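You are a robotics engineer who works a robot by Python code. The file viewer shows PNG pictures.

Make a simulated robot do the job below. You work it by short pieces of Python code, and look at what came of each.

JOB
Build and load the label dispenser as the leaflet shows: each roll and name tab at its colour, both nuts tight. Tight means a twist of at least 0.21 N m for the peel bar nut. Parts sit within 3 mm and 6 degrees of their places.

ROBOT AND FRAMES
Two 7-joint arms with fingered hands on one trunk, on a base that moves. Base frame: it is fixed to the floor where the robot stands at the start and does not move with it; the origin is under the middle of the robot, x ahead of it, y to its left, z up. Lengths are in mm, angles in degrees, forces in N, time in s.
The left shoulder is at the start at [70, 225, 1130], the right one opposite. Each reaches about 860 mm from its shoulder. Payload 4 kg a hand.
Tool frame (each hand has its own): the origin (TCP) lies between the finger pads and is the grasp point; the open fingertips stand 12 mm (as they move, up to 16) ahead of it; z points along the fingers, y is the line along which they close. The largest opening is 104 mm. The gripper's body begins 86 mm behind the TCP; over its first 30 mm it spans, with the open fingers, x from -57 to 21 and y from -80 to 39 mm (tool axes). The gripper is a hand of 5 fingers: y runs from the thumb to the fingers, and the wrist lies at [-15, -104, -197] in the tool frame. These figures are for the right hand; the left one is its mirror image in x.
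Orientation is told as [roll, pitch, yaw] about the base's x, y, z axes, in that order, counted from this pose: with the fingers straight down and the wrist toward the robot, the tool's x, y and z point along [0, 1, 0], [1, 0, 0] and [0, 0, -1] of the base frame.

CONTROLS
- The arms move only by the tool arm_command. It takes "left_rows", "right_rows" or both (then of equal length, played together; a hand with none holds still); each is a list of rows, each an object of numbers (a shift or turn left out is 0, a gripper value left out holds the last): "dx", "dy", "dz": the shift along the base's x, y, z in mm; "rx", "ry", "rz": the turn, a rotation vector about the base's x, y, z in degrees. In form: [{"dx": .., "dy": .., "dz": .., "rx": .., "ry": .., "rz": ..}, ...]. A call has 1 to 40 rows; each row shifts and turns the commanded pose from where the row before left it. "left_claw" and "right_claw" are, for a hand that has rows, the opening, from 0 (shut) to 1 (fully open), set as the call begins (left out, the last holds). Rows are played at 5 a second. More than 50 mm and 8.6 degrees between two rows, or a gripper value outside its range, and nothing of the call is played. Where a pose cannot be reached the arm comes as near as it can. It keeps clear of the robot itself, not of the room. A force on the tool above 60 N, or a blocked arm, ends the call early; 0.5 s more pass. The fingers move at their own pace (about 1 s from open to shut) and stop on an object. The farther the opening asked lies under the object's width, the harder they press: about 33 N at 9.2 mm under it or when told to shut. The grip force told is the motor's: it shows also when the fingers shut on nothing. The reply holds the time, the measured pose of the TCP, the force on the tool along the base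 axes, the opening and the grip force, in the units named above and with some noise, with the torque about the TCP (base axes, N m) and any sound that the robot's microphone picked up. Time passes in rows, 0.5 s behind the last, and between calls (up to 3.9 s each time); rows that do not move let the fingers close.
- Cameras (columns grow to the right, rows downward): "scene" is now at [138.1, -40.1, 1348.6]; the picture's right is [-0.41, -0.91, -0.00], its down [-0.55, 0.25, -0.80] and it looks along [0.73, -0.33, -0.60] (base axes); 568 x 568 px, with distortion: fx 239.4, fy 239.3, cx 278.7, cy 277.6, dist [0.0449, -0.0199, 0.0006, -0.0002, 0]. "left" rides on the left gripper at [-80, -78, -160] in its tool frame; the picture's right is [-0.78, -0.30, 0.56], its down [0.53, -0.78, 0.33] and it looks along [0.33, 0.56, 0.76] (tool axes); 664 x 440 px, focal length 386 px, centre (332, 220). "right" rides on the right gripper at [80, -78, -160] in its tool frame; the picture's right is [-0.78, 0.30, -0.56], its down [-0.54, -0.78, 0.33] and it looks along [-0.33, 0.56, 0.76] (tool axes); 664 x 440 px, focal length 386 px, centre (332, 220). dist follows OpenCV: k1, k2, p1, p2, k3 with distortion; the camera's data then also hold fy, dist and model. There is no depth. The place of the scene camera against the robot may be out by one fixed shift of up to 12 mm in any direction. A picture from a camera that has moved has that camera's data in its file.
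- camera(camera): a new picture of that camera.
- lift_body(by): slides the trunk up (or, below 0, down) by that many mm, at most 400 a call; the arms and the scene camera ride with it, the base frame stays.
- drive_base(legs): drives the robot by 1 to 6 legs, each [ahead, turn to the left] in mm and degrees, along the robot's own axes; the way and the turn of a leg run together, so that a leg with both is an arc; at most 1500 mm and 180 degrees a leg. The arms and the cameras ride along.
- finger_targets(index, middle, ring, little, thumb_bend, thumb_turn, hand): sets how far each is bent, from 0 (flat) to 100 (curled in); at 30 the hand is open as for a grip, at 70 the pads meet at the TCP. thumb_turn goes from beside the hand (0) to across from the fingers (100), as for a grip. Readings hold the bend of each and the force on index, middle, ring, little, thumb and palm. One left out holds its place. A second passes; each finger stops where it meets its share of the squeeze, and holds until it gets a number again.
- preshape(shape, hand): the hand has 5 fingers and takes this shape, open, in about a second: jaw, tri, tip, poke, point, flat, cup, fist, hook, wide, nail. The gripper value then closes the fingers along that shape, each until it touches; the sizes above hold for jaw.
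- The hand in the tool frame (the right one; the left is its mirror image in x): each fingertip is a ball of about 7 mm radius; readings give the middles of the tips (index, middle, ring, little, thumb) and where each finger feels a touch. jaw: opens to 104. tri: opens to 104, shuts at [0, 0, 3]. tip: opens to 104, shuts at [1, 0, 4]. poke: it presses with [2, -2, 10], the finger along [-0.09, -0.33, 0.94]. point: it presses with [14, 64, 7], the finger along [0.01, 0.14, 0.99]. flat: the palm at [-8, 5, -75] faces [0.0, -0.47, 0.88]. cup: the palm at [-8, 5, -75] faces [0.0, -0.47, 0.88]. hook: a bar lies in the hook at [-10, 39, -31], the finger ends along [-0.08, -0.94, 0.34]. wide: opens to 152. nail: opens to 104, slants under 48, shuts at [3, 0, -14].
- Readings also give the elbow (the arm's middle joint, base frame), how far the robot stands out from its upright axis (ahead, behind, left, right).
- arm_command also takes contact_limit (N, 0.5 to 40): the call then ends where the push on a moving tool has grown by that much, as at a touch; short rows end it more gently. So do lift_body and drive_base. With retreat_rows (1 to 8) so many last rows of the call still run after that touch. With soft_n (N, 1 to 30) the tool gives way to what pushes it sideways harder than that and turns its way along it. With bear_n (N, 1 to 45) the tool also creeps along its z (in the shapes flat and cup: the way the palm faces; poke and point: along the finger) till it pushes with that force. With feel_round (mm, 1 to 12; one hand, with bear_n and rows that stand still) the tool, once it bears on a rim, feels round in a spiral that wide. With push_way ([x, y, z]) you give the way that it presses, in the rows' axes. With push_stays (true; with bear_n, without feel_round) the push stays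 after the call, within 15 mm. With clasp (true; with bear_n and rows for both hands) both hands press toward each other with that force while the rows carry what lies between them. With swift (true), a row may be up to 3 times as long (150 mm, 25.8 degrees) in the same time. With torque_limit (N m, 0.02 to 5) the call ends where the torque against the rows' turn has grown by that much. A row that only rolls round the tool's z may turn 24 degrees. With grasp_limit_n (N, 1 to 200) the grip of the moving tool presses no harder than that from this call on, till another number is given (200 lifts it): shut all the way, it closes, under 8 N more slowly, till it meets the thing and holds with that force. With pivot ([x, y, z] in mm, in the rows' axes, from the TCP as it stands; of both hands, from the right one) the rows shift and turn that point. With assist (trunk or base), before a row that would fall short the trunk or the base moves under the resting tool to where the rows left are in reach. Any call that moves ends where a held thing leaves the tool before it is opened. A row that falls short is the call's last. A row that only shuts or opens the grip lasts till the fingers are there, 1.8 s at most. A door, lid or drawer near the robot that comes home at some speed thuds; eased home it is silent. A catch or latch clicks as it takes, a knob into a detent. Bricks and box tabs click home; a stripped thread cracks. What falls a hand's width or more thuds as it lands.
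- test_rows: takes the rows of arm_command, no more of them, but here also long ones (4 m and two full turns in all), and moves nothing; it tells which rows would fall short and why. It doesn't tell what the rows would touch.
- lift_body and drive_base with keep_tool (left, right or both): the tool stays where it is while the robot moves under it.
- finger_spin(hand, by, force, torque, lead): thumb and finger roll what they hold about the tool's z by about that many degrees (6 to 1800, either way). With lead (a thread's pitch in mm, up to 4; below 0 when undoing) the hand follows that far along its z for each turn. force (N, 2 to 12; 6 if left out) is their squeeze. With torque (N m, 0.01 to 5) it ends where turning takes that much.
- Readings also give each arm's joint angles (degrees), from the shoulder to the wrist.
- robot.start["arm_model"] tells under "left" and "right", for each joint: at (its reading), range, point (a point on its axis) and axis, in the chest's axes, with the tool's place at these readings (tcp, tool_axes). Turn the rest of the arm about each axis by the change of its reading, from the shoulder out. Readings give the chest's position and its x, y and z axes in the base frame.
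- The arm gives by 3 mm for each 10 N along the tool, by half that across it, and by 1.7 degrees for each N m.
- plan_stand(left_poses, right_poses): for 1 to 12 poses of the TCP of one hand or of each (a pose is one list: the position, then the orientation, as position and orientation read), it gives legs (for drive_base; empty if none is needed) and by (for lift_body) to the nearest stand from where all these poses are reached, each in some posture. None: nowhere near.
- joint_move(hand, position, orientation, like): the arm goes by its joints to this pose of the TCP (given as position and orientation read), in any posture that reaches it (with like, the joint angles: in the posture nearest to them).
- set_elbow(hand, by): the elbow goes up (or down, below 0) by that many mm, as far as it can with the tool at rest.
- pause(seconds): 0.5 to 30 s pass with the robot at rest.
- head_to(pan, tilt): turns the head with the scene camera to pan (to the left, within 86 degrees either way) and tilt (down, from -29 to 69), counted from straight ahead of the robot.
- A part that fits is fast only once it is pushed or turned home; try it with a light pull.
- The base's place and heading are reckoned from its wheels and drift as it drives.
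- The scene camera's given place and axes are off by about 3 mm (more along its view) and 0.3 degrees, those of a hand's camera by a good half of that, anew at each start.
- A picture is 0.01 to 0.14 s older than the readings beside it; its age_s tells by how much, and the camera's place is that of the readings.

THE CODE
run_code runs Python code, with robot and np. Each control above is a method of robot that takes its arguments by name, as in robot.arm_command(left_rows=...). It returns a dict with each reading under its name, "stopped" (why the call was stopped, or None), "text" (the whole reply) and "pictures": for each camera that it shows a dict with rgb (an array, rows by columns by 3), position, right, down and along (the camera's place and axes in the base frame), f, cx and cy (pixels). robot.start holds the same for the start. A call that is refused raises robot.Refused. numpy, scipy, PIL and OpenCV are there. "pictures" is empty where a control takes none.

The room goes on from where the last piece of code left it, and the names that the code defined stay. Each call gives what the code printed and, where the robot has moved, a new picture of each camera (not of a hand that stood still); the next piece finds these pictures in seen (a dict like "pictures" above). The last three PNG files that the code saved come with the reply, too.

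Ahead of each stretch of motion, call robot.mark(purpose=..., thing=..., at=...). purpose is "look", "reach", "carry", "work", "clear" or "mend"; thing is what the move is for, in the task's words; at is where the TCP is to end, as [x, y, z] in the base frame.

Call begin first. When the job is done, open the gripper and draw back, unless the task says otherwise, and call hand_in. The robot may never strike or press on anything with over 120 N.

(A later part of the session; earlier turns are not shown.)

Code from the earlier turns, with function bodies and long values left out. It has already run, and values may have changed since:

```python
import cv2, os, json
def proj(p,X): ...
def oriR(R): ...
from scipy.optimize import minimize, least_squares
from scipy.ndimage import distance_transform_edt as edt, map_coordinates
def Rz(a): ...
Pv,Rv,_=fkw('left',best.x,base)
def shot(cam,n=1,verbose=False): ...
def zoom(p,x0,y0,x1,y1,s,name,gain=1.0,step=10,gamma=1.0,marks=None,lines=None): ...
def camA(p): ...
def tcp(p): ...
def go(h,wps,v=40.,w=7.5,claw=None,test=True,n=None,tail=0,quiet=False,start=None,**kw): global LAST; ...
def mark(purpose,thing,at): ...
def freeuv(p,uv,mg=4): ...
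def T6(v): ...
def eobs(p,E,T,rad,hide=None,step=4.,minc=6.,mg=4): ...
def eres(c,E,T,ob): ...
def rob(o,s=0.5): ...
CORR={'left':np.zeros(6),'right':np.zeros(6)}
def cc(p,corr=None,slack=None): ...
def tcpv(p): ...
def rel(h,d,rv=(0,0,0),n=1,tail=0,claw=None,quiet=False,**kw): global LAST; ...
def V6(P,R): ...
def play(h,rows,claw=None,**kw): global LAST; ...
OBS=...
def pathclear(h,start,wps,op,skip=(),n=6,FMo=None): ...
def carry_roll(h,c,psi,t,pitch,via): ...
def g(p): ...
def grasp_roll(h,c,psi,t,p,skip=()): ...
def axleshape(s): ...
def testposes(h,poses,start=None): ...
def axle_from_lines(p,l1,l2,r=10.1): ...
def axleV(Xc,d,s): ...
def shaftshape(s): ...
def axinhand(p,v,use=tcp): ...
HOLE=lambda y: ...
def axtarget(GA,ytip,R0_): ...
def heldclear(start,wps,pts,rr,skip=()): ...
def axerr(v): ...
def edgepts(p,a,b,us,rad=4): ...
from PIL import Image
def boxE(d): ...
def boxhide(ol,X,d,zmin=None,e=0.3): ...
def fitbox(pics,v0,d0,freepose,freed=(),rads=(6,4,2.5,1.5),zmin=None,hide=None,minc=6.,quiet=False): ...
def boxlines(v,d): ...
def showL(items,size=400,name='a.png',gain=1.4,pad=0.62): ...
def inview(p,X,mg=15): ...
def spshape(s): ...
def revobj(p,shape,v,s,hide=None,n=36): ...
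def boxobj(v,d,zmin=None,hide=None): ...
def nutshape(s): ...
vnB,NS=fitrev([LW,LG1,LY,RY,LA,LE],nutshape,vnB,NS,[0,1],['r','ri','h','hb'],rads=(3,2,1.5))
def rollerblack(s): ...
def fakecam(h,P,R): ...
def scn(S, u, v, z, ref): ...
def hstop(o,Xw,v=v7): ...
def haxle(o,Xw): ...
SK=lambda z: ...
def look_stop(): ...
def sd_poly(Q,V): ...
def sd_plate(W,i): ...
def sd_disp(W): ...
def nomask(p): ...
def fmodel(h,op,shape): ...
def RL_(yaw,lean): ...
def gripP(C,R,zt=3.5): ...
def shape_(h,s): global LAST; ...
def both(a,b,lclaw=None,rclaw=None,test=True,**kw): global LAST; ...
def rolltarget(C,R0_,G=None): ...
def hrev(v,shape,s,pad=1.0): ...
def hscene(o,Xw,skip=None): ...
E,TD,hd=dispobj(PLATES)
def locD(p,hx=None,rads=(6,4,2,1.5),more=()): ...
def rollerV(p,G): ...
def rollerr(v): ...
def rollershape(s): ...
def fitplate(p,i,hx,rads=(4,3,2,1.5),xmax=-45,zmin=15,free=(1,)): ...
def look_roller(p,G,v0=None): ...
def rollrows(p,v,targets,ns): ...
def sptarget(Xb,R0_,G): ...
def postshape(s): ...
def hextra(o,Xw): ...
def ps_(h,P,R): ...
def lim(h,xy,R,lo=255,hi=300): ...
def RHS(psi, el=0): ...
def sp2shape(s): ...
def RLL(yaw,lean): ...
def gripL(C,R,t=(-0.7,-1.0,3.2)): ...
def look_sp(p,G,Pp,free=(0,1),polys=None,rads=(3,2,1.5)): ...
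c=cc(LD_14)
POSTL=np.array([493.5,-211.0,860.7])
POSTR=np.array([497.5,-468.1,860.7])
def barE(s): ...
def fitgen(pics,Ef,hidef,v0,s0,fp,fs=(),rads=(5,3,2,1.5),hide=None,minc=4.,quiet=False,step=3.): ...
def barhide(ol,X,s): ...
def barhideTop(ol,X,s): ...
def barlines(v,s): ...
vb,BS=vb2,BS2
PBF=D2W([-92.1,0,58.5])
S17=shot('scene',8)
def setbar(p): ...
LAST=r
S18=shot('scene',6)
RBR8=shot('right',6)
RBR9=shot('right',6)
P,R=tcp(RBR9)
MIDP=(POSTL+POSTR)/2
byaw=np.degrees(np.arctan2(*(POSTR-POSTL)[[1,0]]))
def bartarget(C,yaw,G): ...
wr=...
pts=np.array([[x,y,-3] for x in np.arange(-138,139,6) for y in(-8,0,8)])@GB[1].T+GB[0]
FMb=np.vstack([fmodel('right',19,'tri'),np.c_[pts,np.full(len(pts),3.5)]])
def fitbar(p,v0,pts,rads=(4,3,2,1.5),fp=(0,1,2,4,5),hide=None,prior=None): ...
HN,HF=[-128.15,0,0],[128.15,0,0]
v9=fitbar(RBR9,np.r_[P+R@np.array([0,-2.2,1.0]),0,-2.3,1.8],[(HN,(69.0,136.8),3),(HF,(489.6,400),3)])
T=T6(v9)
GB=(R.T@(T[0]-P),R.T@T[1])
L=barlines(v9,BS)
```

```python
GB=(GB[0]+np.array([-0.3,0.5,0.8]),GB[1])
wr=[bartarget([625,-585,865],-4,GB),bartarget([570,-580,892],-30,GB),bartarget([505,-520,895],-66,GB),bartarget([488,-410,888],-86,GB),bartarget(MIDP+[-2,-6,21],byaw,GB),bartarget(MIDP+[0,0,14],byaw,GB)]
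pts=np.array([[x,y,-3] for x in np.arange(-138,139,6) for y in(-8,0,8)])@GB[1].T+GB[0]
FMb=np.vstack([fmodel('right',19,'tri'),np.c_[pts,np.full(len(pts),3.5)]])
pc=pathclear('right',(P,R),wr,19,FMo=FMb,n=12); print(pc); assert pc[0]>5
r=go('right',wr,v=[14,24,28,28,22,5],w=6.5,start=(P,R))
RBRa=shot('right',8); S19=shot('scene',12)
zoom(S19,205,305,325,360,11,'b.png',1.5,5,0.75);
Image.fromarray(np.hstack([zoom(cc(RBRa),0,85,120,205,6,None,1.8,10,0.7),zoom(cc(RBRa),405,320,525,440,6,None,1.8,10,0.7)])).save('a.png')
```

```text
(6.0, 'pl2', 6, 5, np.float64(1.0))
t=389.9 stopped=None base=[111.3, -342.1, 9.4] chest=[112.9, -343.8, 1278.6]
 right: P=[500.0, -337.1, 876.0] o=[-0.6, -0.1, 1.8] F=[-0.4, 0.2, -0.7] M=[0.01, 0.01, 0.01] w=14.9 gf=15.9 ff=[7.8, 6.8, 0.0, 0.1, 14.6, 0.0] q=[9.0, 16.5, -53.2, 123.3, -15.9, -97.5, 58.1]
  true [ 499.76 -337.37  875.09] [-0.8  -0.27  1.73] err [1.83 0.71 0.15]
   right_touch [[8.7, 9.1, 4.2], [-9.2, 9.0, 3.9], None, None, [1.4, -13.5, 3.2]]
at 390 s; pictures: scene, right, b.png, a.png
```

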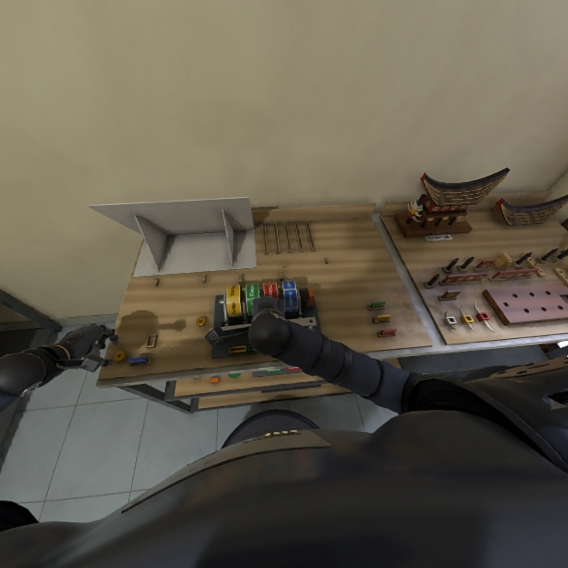

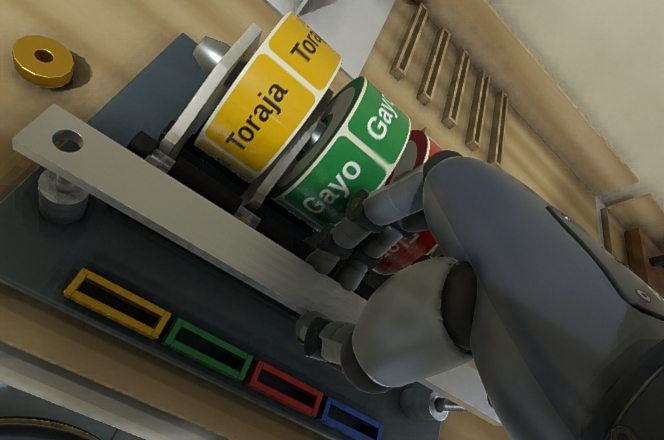

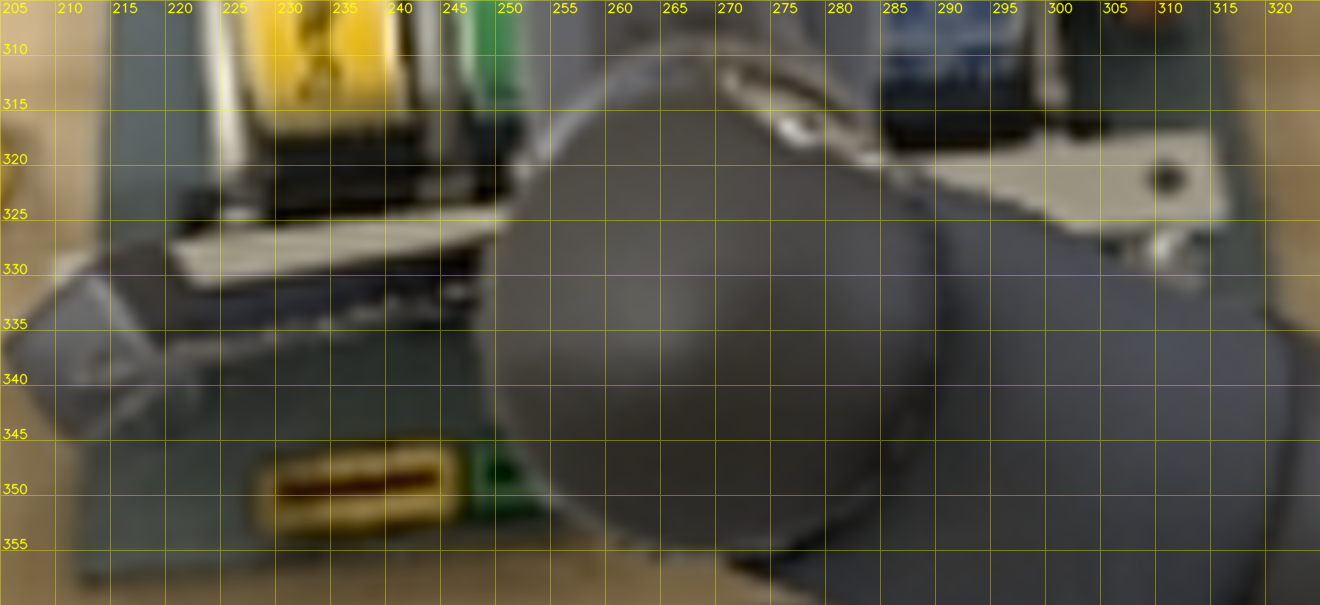

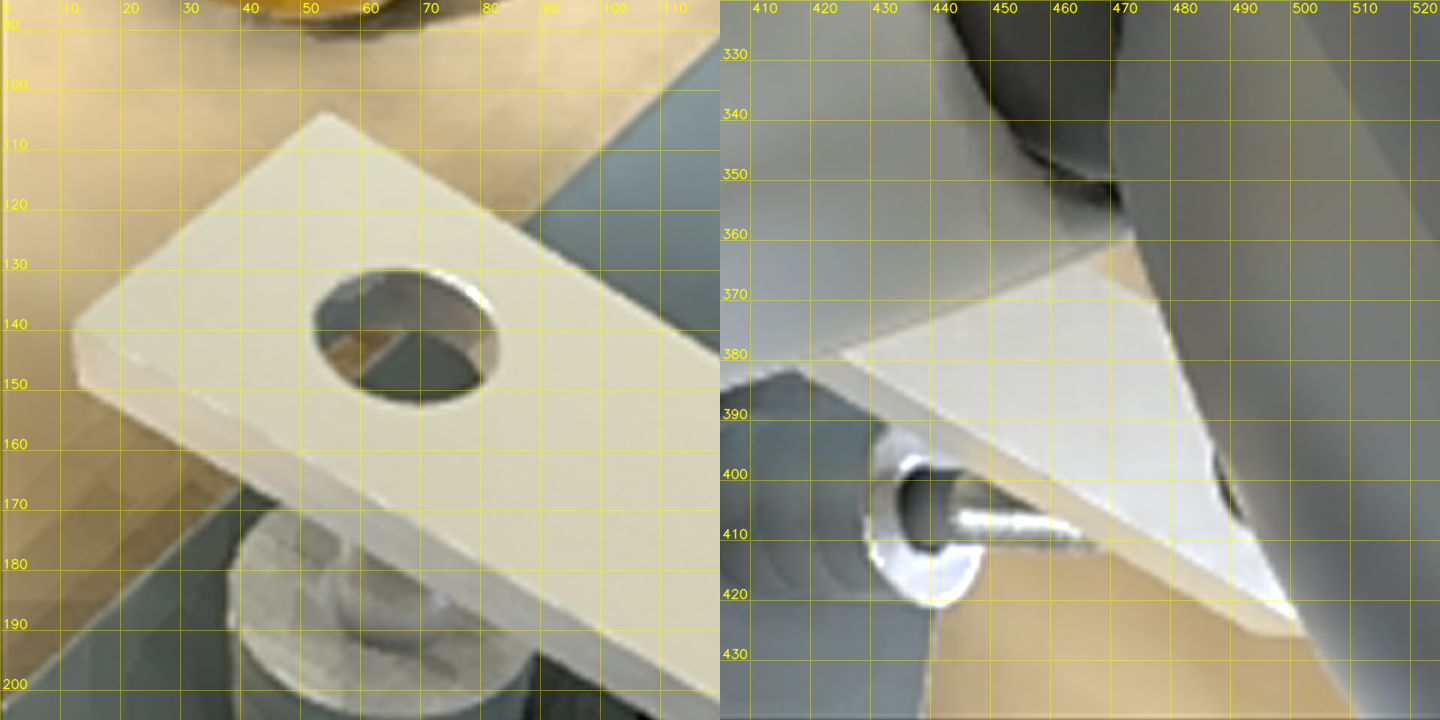

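```python
import inspect
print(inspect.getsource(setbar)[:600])
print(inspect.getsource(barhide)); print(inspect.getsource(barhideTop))
print(BS,HN,HF,GB[0],oriR(GB[1]))
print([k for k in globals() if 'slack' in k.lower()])
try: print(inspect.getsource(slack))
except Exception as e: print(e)
zoom(RBRa,0,0,664,440,1.6,'a.png',step=50)
zoom(S19,130,200,400,400,4,'b.png',step=20)
```

```text
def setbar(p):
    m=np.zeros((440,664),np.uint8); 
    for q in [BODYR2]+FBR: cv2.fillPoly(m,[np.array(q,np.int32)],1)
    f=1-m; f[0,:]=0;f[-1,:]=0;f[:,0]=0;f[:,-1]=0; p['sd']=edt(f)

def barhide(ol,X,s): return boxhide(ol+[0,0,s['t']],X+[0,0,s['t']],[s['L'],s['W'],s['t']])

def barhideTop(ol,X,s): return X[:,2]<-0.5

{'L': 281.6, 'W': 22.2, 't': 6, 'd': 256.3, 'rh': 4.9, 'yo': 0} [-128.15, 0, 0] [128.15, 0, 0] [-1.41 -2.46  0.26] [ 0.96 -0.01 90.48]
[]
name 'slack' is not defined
at 390 s; pictures: a.png, b.png
```

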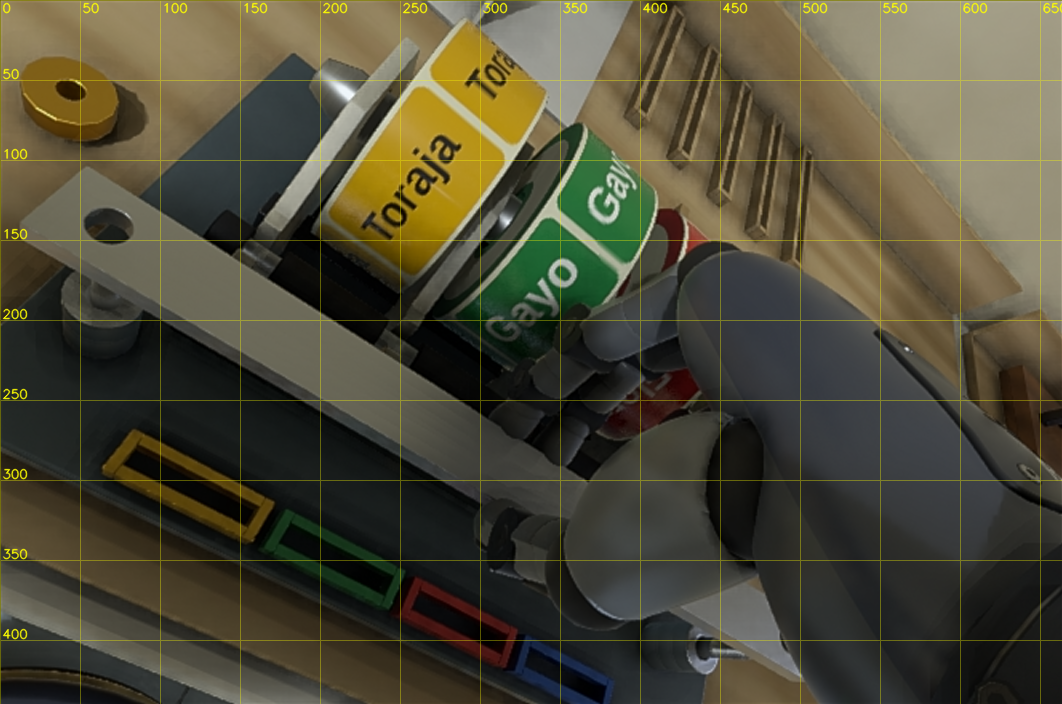

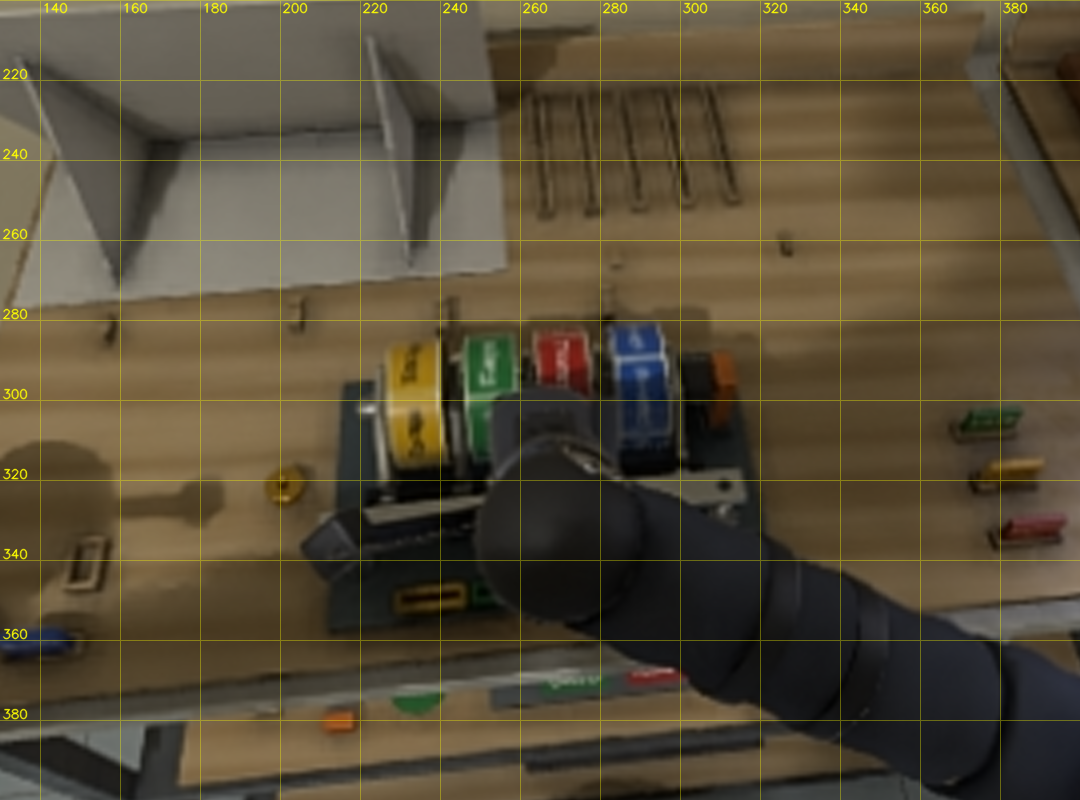

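```python
def barpose(P,R,G): return (P+R@G[0], R@G[1])
def hbar(Tb):
    def f(o,Xw):
        return barhide((o-Tb[0])@Tb[1],(Xw-Tb[0])@Tb[1],dict(BS,L=BS['L']+6,W=BS['W']+8))|hextra(o,Xw)
    return f
p=RBRa; setbar(p)
P,R=tcp(p); Tb=barpose(P,R,GB); print(P,oriR(R),V6(Tb) if True else '')
locD(p,hbar(Tb))
Pv,Rv=tcpv(p); print('tcpv',Pv,oriR(Rv))
Tb=barpose(Pv,Rv,GB); print(V6(Tb))
vb=fitbar(p,V6(Tb),[(HN,(67.6,141.2),3)])
T=T6(vb)
print('holes',T[0]+T[1]@np.array(HN)-POSTL,T[0]+T[1]@np.array(HF)-POSTR)
c=cc(p)
zoom(c,0,90,200,240,6,'a.png',step=10,lines=barlines(vb,BS),marks=[POSTL,POSTL+[0,0,14]],gamma=0.8)
zoom(c,390,340,530,440,8,'b.png',step=10,lines=barlines(vb,BS),marks=[POSTR,POSTR+[0,0,14]],gamma=0.8)
zoom(c,390,340,530,440,8,'c.png',step=10,gamma=0.8)
```

```text
Traceback (most recent call last):
  File "code211", line 7, in <module>
    P,R=tcp(p); Tb=barpose(P,R,GB); print(P,oriR(R),V6(Tb) if True else '')
                                                    ~~^^^^
TypeError: V6() missing 1 required positional argument: 'R'
at 390 s; pictures: none, as the robot has not moved
```

```python
p=RBRa; setbar(p)
P,R=tcp(p); Tb=barpose(P,R,GB); print(P,oriR(R),V6(*Tb))
locD(p,hbar(Tb))
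Pv,Rv=tcpv(p); print('tcpv',Pv,oriR(Rv))
Tb=barpose(Pv,Rv,GB); print(V6(*Tb))
vb=fitbar(p,V6(*Tb),[(HN,(67.6,141.2),3)])
T=T6(vb)
print('holes',T[0]+T[1]@np.array(HN)-POSTL,T[0]+T[1]@np.array(HF)-POSTR)
c=cc(p)
zoom(c,0,90,200,240,6,'a.png',step=10,lines=barlines(vb,BS),marks=[POSTL,POSTL+np.array([0,0,14])],gamma=0.8)
zoom(c,390,340,530,440,8,'b.png',step=10,lines=barlines(vb,BS),marks=[POSTR,POSTR+np.array([0,0,14])],gamma=0.8)
zoom(c,390,340,530,440,8,'c.png',step=10,gamma=0.8)
```

```text
[ 499.76 -337.37  875.09] [-0.8  -0.27  1.73] [ 497.34 -338.86  874.84    0.26    0.16  -88.75]
right n 565 med 0.18 slack [ 0.48 -1.02 -1.27  0.13 -0.04 -0.03]
tcpv [ 500.3  -336.44  876.67] [-0.75 -0.34  1.84]
[ 497.89 -337.93  876.41    0.33    0.22  -88.64]
[ 498.27 -336.39  875.04    0.33   -1.86  -88.93] 176 0.1 [ 0.4 -0.6]
holes [ 2.37  2.67 10.18] [ 3.17  3.65 18.5 ]
at 390 s; pictures: a.png, b.png, c.png
```

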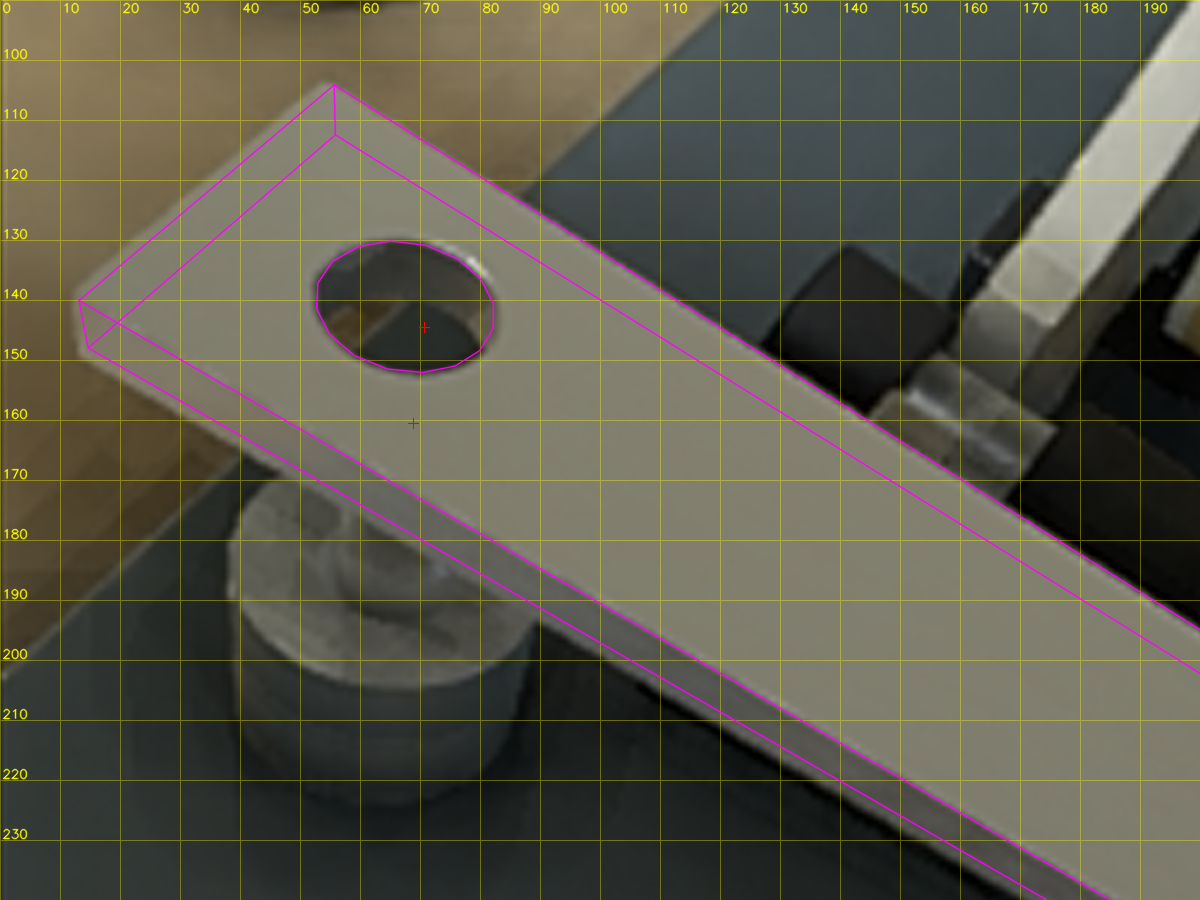

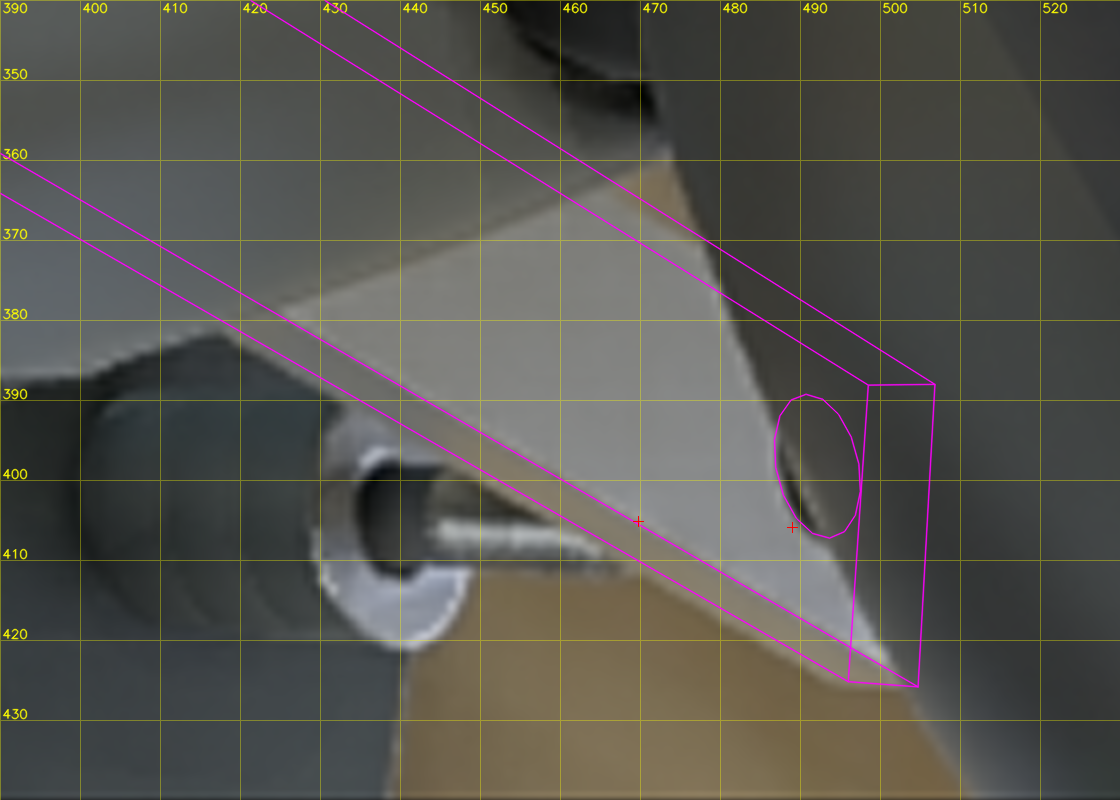

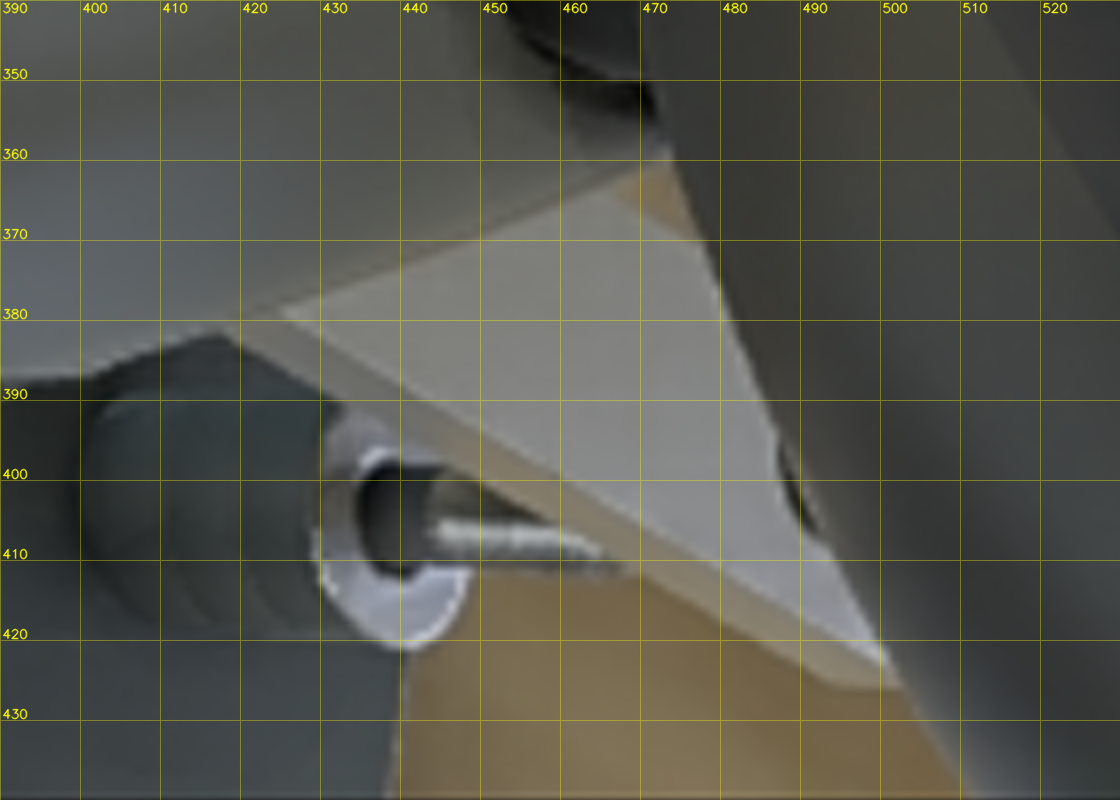

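```python
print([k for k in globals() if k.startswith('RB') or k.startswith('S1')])
q=S19; nomask(q)
print(q.get('slack'),CORR['scene'])
cs=cc(q)
zoom(cs,285,305,330,340,24,'a.png',step=5,lines=barlines(vb,BS)+barlines(V6(*Tb),BS)[:0],marks=[POSTR,np.array(POSTR)-[0,0,26]],gamma=0.8)
zoom(cs,285,305,330,340,24,'b.png',step=5,lines=barlines(V6(*Tb),BS),marks=[POSTR],gamma=0.8)
zoom(cs,285,305,330,340,24,'c.png',step=5,gamma=0.8)
```

```text
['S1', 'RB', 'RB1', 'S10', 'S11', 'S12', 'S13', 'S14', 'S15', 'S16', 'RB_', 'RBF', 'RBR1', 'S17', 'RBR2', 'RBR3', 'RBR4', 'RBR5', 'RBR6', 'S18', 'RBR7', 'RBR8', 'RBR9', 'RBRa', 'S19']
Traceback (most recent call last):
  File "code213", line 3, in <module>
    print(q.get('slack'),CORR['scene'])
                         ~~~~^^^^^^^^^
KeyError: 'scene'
at 390 s; pictures: none, as the robot has not moved
```

```python
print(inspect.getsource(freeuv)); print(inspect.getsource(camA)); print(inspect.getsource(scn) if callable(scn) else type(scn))
CORR['scene']=np.zeros(6)
q=S19
m=np.zeros((568,568),np.uint8)
cv2.fillPoly(m,[np.array([(203,335),(215,325),(250,318),(252,297),(282,297),(284,318),(320,332),(400,365),(400,420),(320,380),(270,357),(247,345),(215,348)],np.int32)],1)
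f=1-m; f[0,:]=0;f[-1,:]=0;f[:,0]=0;f[:,-1]=0; q['sd']=edt(f)
cs=cc(q)
L=list(E@TD[1].T+TD[0])
zoom(cs,200,275,330,365,9,'a.png',step=10,lines=L,marks=[POSTR,vnB[:3]],gamma=0.8)
```

```text
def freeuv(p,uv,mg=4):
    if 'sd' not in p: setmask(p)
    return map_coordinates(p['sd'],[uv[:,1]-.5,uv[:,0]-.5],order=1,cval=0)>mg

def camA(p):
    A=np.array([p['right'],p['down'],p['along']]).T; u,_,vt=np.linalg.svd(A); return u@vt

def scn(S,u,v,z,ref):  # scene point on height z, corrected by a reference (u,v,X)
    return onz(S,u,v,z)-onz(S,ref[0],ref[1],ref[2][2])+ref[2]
at 390 s; pictures: a.png
```

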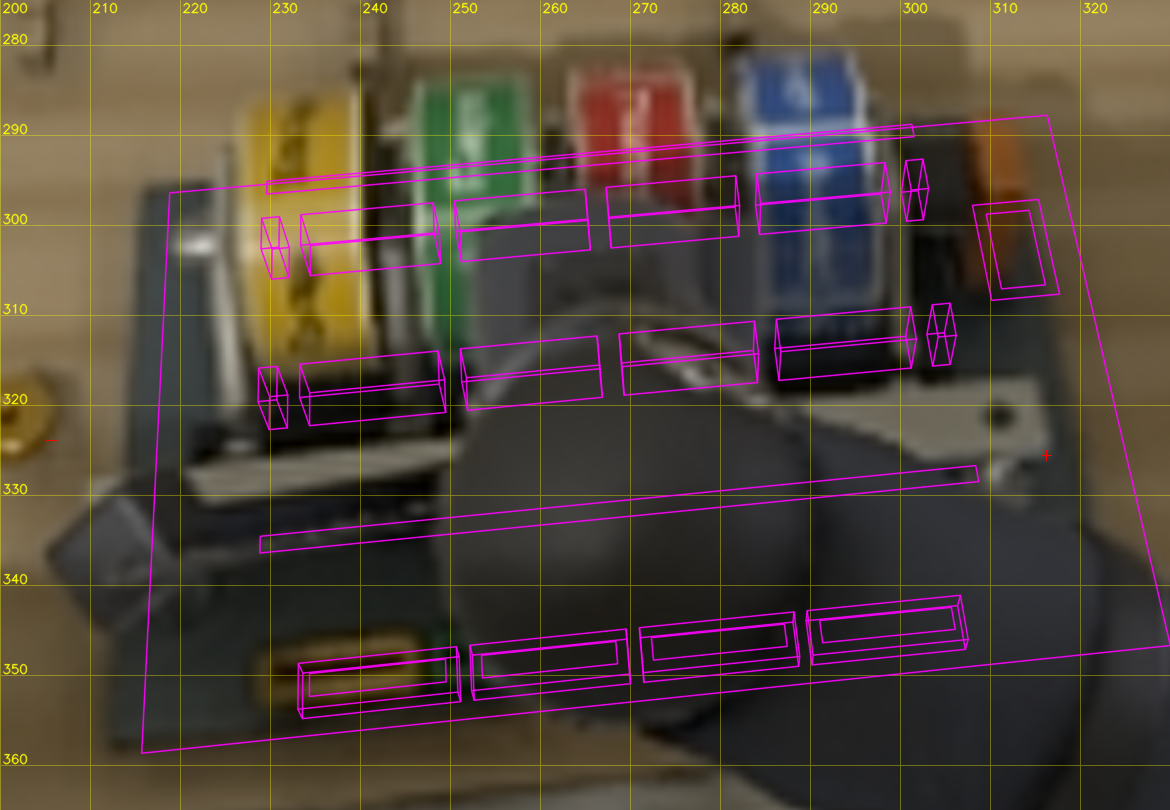

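```python
for n in ['S16','S17','S18','S19']:
    s=globals()[n]; print(n,s['position'],proj(s,POSTR),proj(s,POSTL))
zoom(S18,295,310,325,340,30,'a.png',step=5,gamma=0.8)
zoom(S17,295,310,325,340,30,'b.png',step=5,gamma=0.8)
zoom(S19,295,310,325,340,30,'c.png',step=5,gamma=0.8)
```

```text
S16 [ 240.9 -343.9 1469. ] [316.11 325.55] [220.32 335.01]
S17 [ 241.1 -343.4 1469.4] [316.21 325.65] [220.45 335.08]
S18 [ 241.2 -343.7 1469.4] [316.14 325.68] [220.37 335.13]
S19 [ 241.  -343.3 1469. ] [316.26 325.58] [220.46 335.02]
at 390 s; pictures: a.png, b.png, c.png
```

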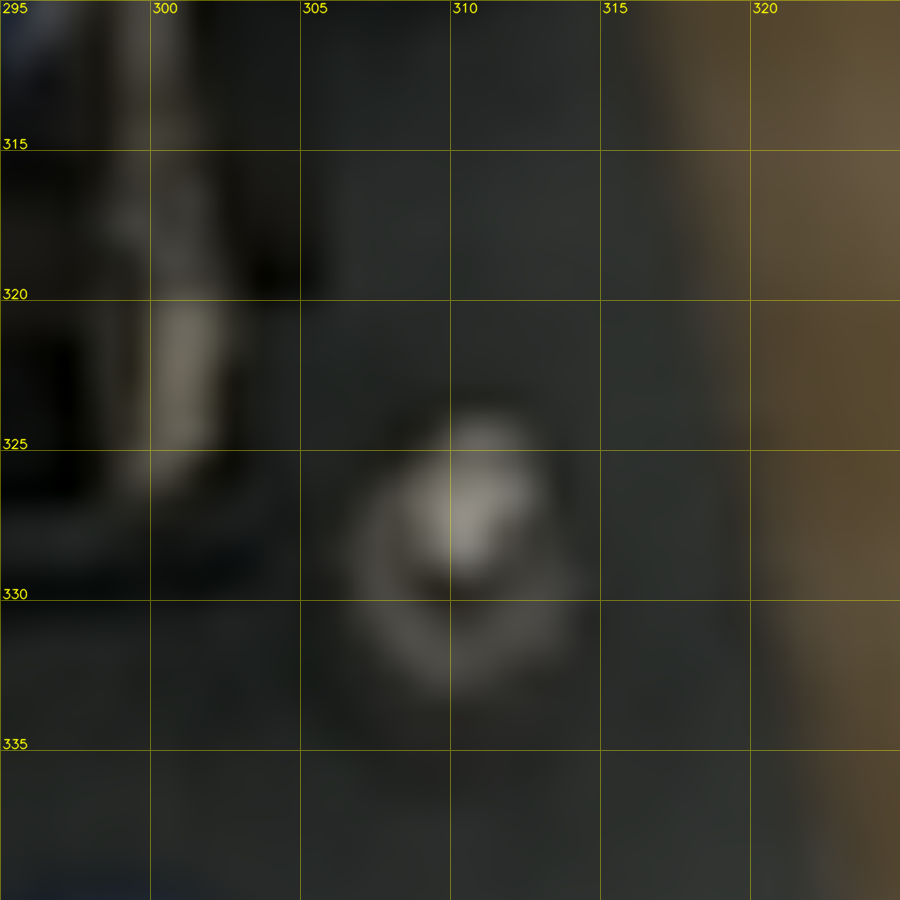

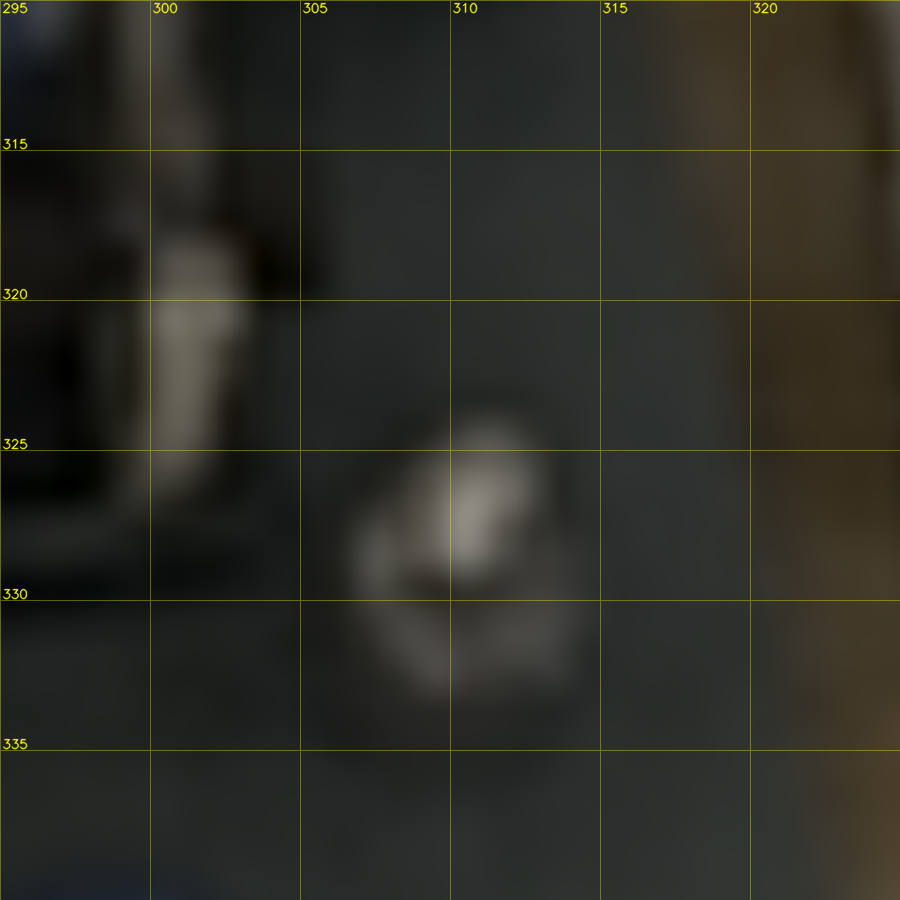

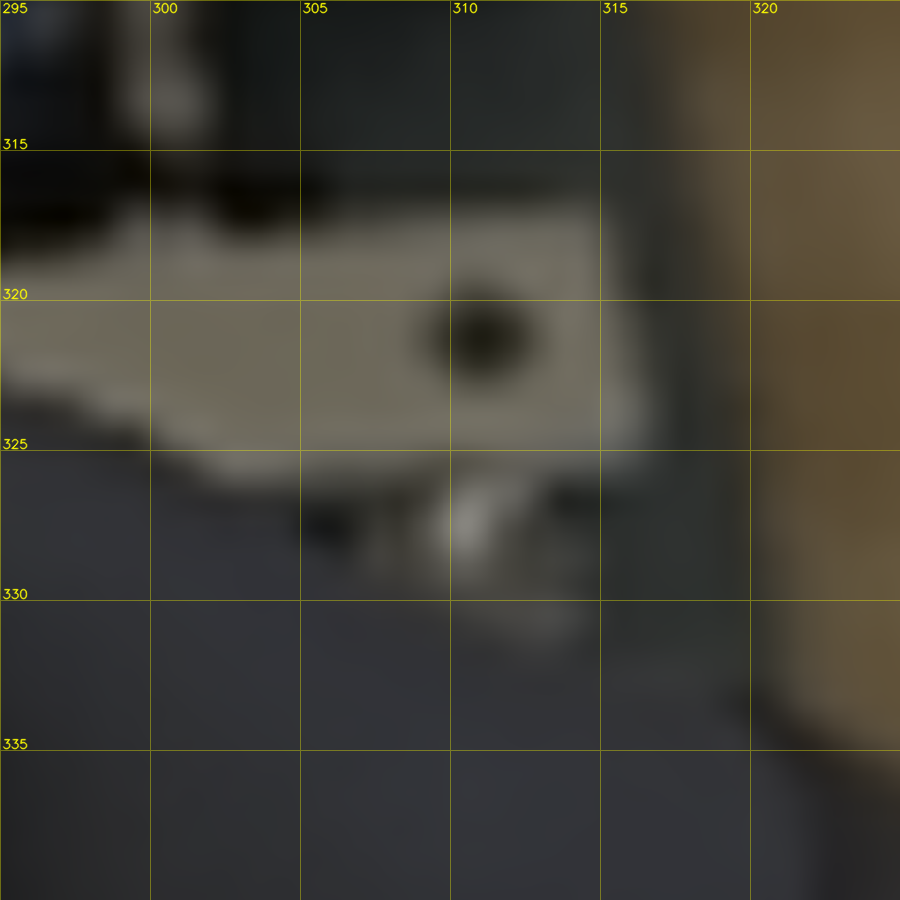

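```python
PR=np.array(POSTR); PL=np.array(POSTL)
a=proj(S18,[PR[0],PR[1],828.4]); print(a,proj(S18,PR))
off=np.array([310.3,329.3])-a; print('off',off,'top would be',proj(S18,PR)+off)
def mkprior(Tb,wp=2.0,wz=1.0):
    v0=V6(*Tb)
    def pr(T):
        v=V6(*T)
        return np.r_[(proj(S18,T[0]+T[1]@np.array([HF[0],0,-1.0]))+off-np.array([311.05,321.2]))*4, (v[2]-v0[2])*wz,(v[4]-v0[4])*wp]
    return pr
for wp,wz in ((0.1,0.1),(2,1),(10,5)):
    v=fitbar(RBRa,V6(*Tb),[(HN,(67.3,141.2),3)],prior=mkprior(Tb,wp,wz))
    T=T6(v); print('   holes',T[0]+T[1]@np.array(HN)-PL,T[0]+T[1]@np.array(HF)-PR)
T=Tb; print('GB holes',T[0]+T[1]@np.array(HN)-PL,T[0]+T[1]@np.array(HF)-PR, proj(S18,T[0]+T[1]@np.array([HF[0],0,-1.0]))+off, proj(cc(RBRa),T[0]+T[1]@np.array(HN)),proj(cc(RBRa),T[0]+T[1]@np.array(HF)))
```

```text
[314.69 330.37] [316.14 325.68]
off [-4.39 -1.07] top would be [311.75 324.61]
[ 498.19 -336.36  875.18    0.33   -1.77  -88.89] 187 0.13 [ 0.3 -1.2 -0.1 -1.1 -0.1 -0.2]
   holes [ 2.2   2.7  10.52] [ 3.18  3.67 18.43]
[ 498.44 -337.01  874.53    0.33   -0.54  -88.34] 182 0.23 [ 0.4 -1.3 -0.2 -1.1 -1.9 -1.5]
   holes [ 1.22  2.08 12.63] [ 4.66  3.   15.02]
[ 497.61 -338.05  876.24    0.33    0.15  -87.97] 178 0.35 [ 0.5 -0.1  1.3 -1.3 -0.9 -0.7]
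   holes [-0.43  1.02 15.87] [ 4.64  1.98 15.21]
GB holes [ 1.35  1.18 16.2 ] [ 3.43  2.06 15.23] [311.43 321.29] [ 70.37 137.52] [489.12 398.69]
at 390 s; pictures: none, as the robot has not moved
```

```python
ims=[]
for n in ['RBR8','RBR9','RBRa']:
    p=globals()[n]; P,R=tcpv(p); T=barpose(P,R,GB); print(n,P,oriR(R),p.get('slack'))
    c=cc(p)
    ims.append(np.hstack([zoom(c,0,90,130,190,5,None,step=10,lines=barlines(V6(*T),BS),gamma=0.8),zoom(c,400,340,530,440,5,None,step=10,lines=barlines(V6(*T),BS),gamma=0.8)]))
Image.fromarray(np.vstack(ims)).save('a.png')
print(LAST['right_fingertips'] if 'right_fingertips' in LAST else LAST.keys())
for k in LAST:
    if k.startswith('right'): print(k,LAST[k])
```

```text
RBR8 [ 635.87 -581.67  805.1 ] [-2.4  -0.02 91.75] None
RBR9 [ 633.86 -582.13  828.06] [-2.4   0.01 91.69] None
RBRa [ 500.3  -336.44  876.67] [-0.75 -0.34  1.84] [ 0.48 -1.02 -1.27  0.13 -0.04 -0.03]
[[9.2, 13.1, 3.8], [-9.5, 13.0, 4.1], [-24.7, -4.2, -65.4], [-36.9, -5.1, -71.6], [0.4, -17.7, 3.4]]
right_position [500.0, -337.1, 876.0]
right_orientation [-0.6, -0.1, 1.8]
right_ft_force [-0.4, 0.2, -0.7]
right_moment [0.01, 0.01, 0.01]
right_grip_width 14.9
right_grip_force 15.9
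right_shape tri
right_bend [65.0, 65.0, 100.0, 100.0, 62.0, 100.0]
right_finger forces [7.8, 6.8, 0.0, 0.1, 14.6, 0.0]
right_fingertips [[9.2, 13.1, 3.8], [-9.5, 13.0, 4.1], [-24.7, -4.2, -65.4], [-36.9, -5.1, -71.6], [0.4, -17.7, 3.4]]
right_touch [[8.7, 9.1, 4.2], [-9.2, 9.0, 3.9], None, None, [1.4, -13.5, 3.2]]
right_joint angles [9.0, 16.5, -53.2, 123.3, -15.9, -97.5, 58.1]
right_elbow [292.8, -623.9, 966.5]
right joints allow a turn about the tool's z of [40.0, -280.0]
at 390 s; pictures: a.png
```

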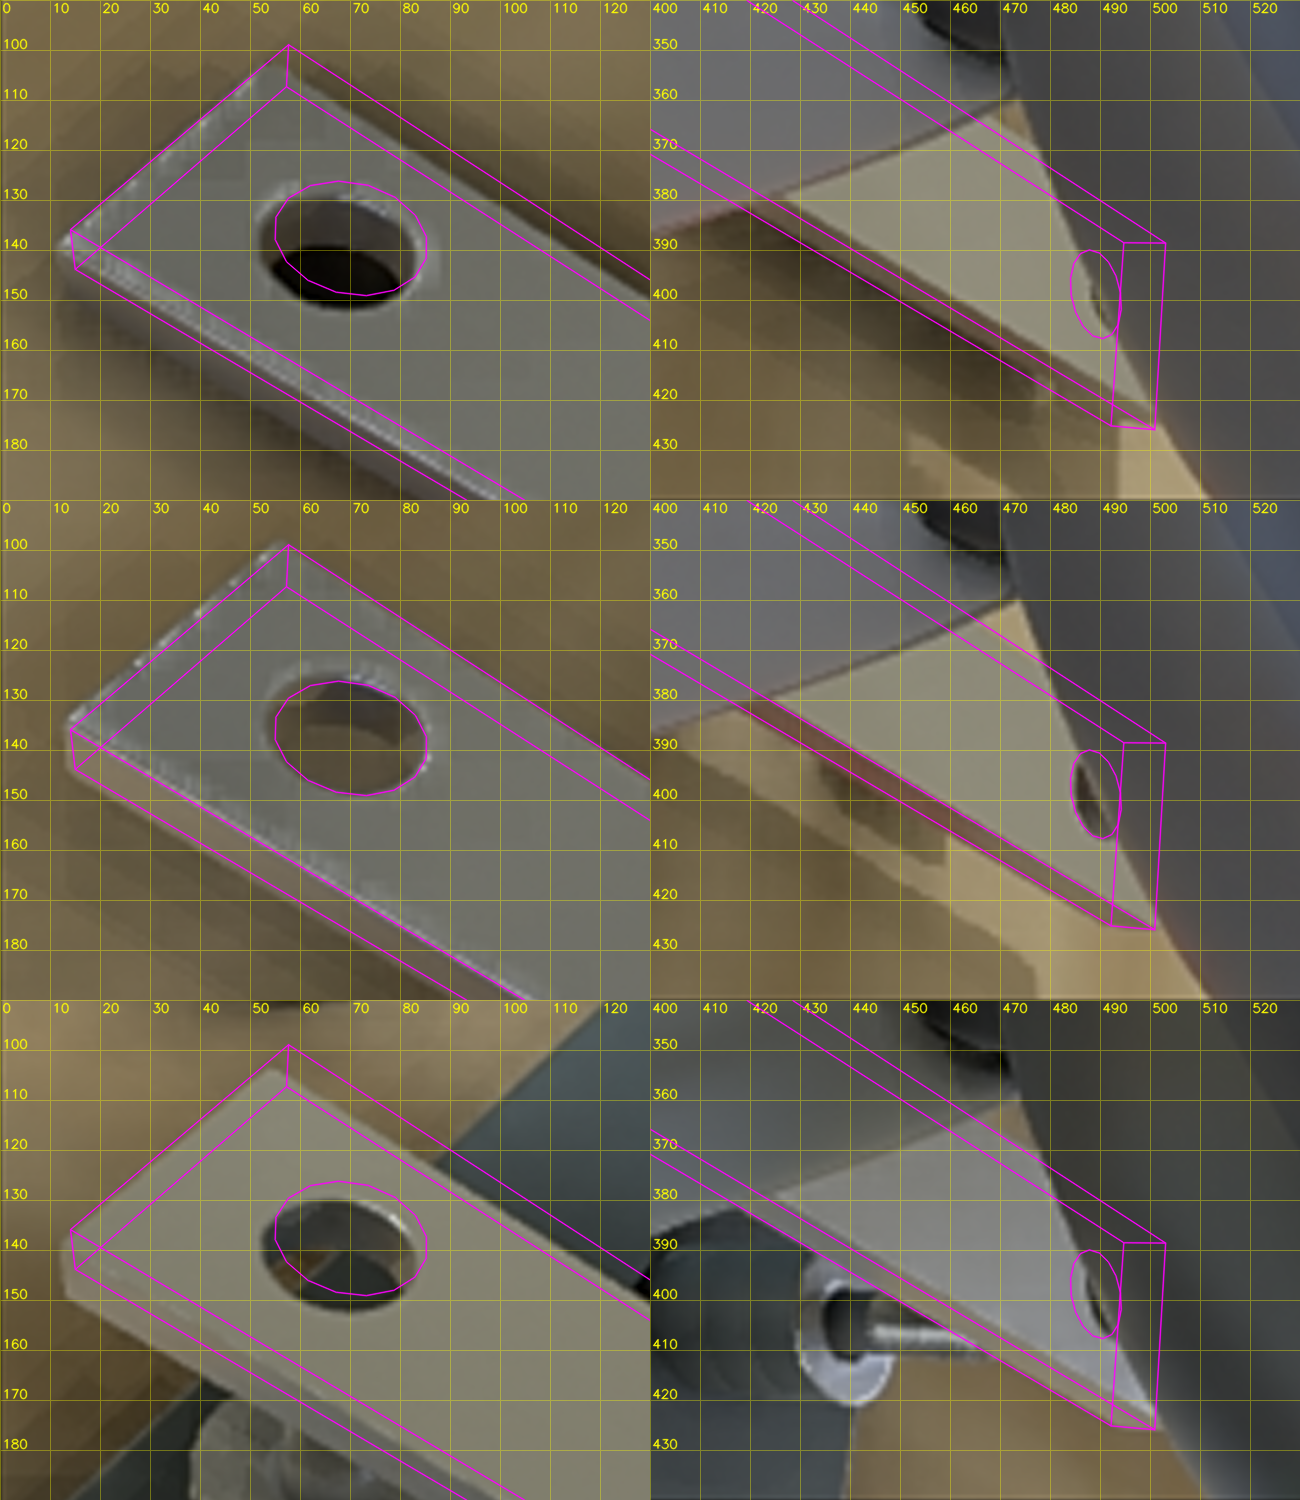

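```python
mark('carry','peel bar',(497,-340,865))
r=rel('right',(-2.8,-2.6,-3.5),(0,0,-0.5),n=2,tail=1,contact_limit=3)
RBRb=shot('right',4); S20=shot('scene',4)
p=RBRb; setbar(p); P,R=tcp(p); locD(p,hbar(barpose(P,R,GB))); Pv,Rv=tcpv(p); print('tcpv',Pv,oriR(Rv))
Tb=barpose(Pv,Rv,GB); v0=V6(*Tb); v0[4]-=1.2; v0[2]-=0.8; Tb=T6(v0)
def mkprior2(Tb,wp=4.0,wz=1.0):
    v0=V6(*Tb)
    def pr(T):
        v=V6(*T); return np.r_[(v[2]-v0[2])*wz,(v[4]-v0[4])*wp]
    return pr
vb=fitbar(p,v0,[(HN,(67.3,141.2),1)],prior=mkprior2(Tb)); T=T6(vb); print('   holes',T[0]+T[1]@np.array(HN)-PL,T[0]+T[1]@np.array(HF)-PR)
c=cc(p)
zoom(c,0,90,200,240,6,'a.png',step=10,lines=barlines(vb,BS),marks=[PL],gamma=0.8)
zoom(c,390,340,530,440,8,'b.png',step=10,lines=barlines(vb,BS),marks=[PR],gamma=0.8)
zoom(S20,295,310,325,340,30,'c.png',step=5,gamma=0.8); print(proj(S18,T[0]+T[1]@np.array([HF[0],0,-1.0]))+off)
```

```text
t=390.7 stopped=None base=[111.3, -342.1, 9.4] chest=[113.0, -344.0, 1278.6]
 right: P=[497.6, -340.8, 872.5] o=[-0.7, -0.1, 1.5] F=[-1.2, 0.2, -1.6] M=[-0.01, -0.01, 0.0] w=14.9 gf=15.3 ff=[7.8, 6.8, 0.0, 0.0, 14.6, 0.1] q=[8.3, 16.9, -53.3, 123.4, -16.4, -97.2, 58.7]
   right_touch : [[9.1, 8.8, 3.8], [-9.1, 9.5, 3.9], None, None, [0.6, -13.1, 3.0]]
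right n 594 med 0.2 slack [ 0.72 -0.74 -0.83  0.03 -0.12  0.04]
tcpv [ 498.13 -339.41  873.08] [-0.69 -0.1   1.39]
[ 496.33 -339.4   870.86    0.09   -1.    -89.03] 181 0.12 [-0.3 -0.8 -1.2 -0.3]
   holes [ 0.65 -0.28  7.91] [ 1.01  0.59 12.4 ]
[312.01 322.53]
at 391 s; pictures: scene, right, a.png, b.png, c.png
```

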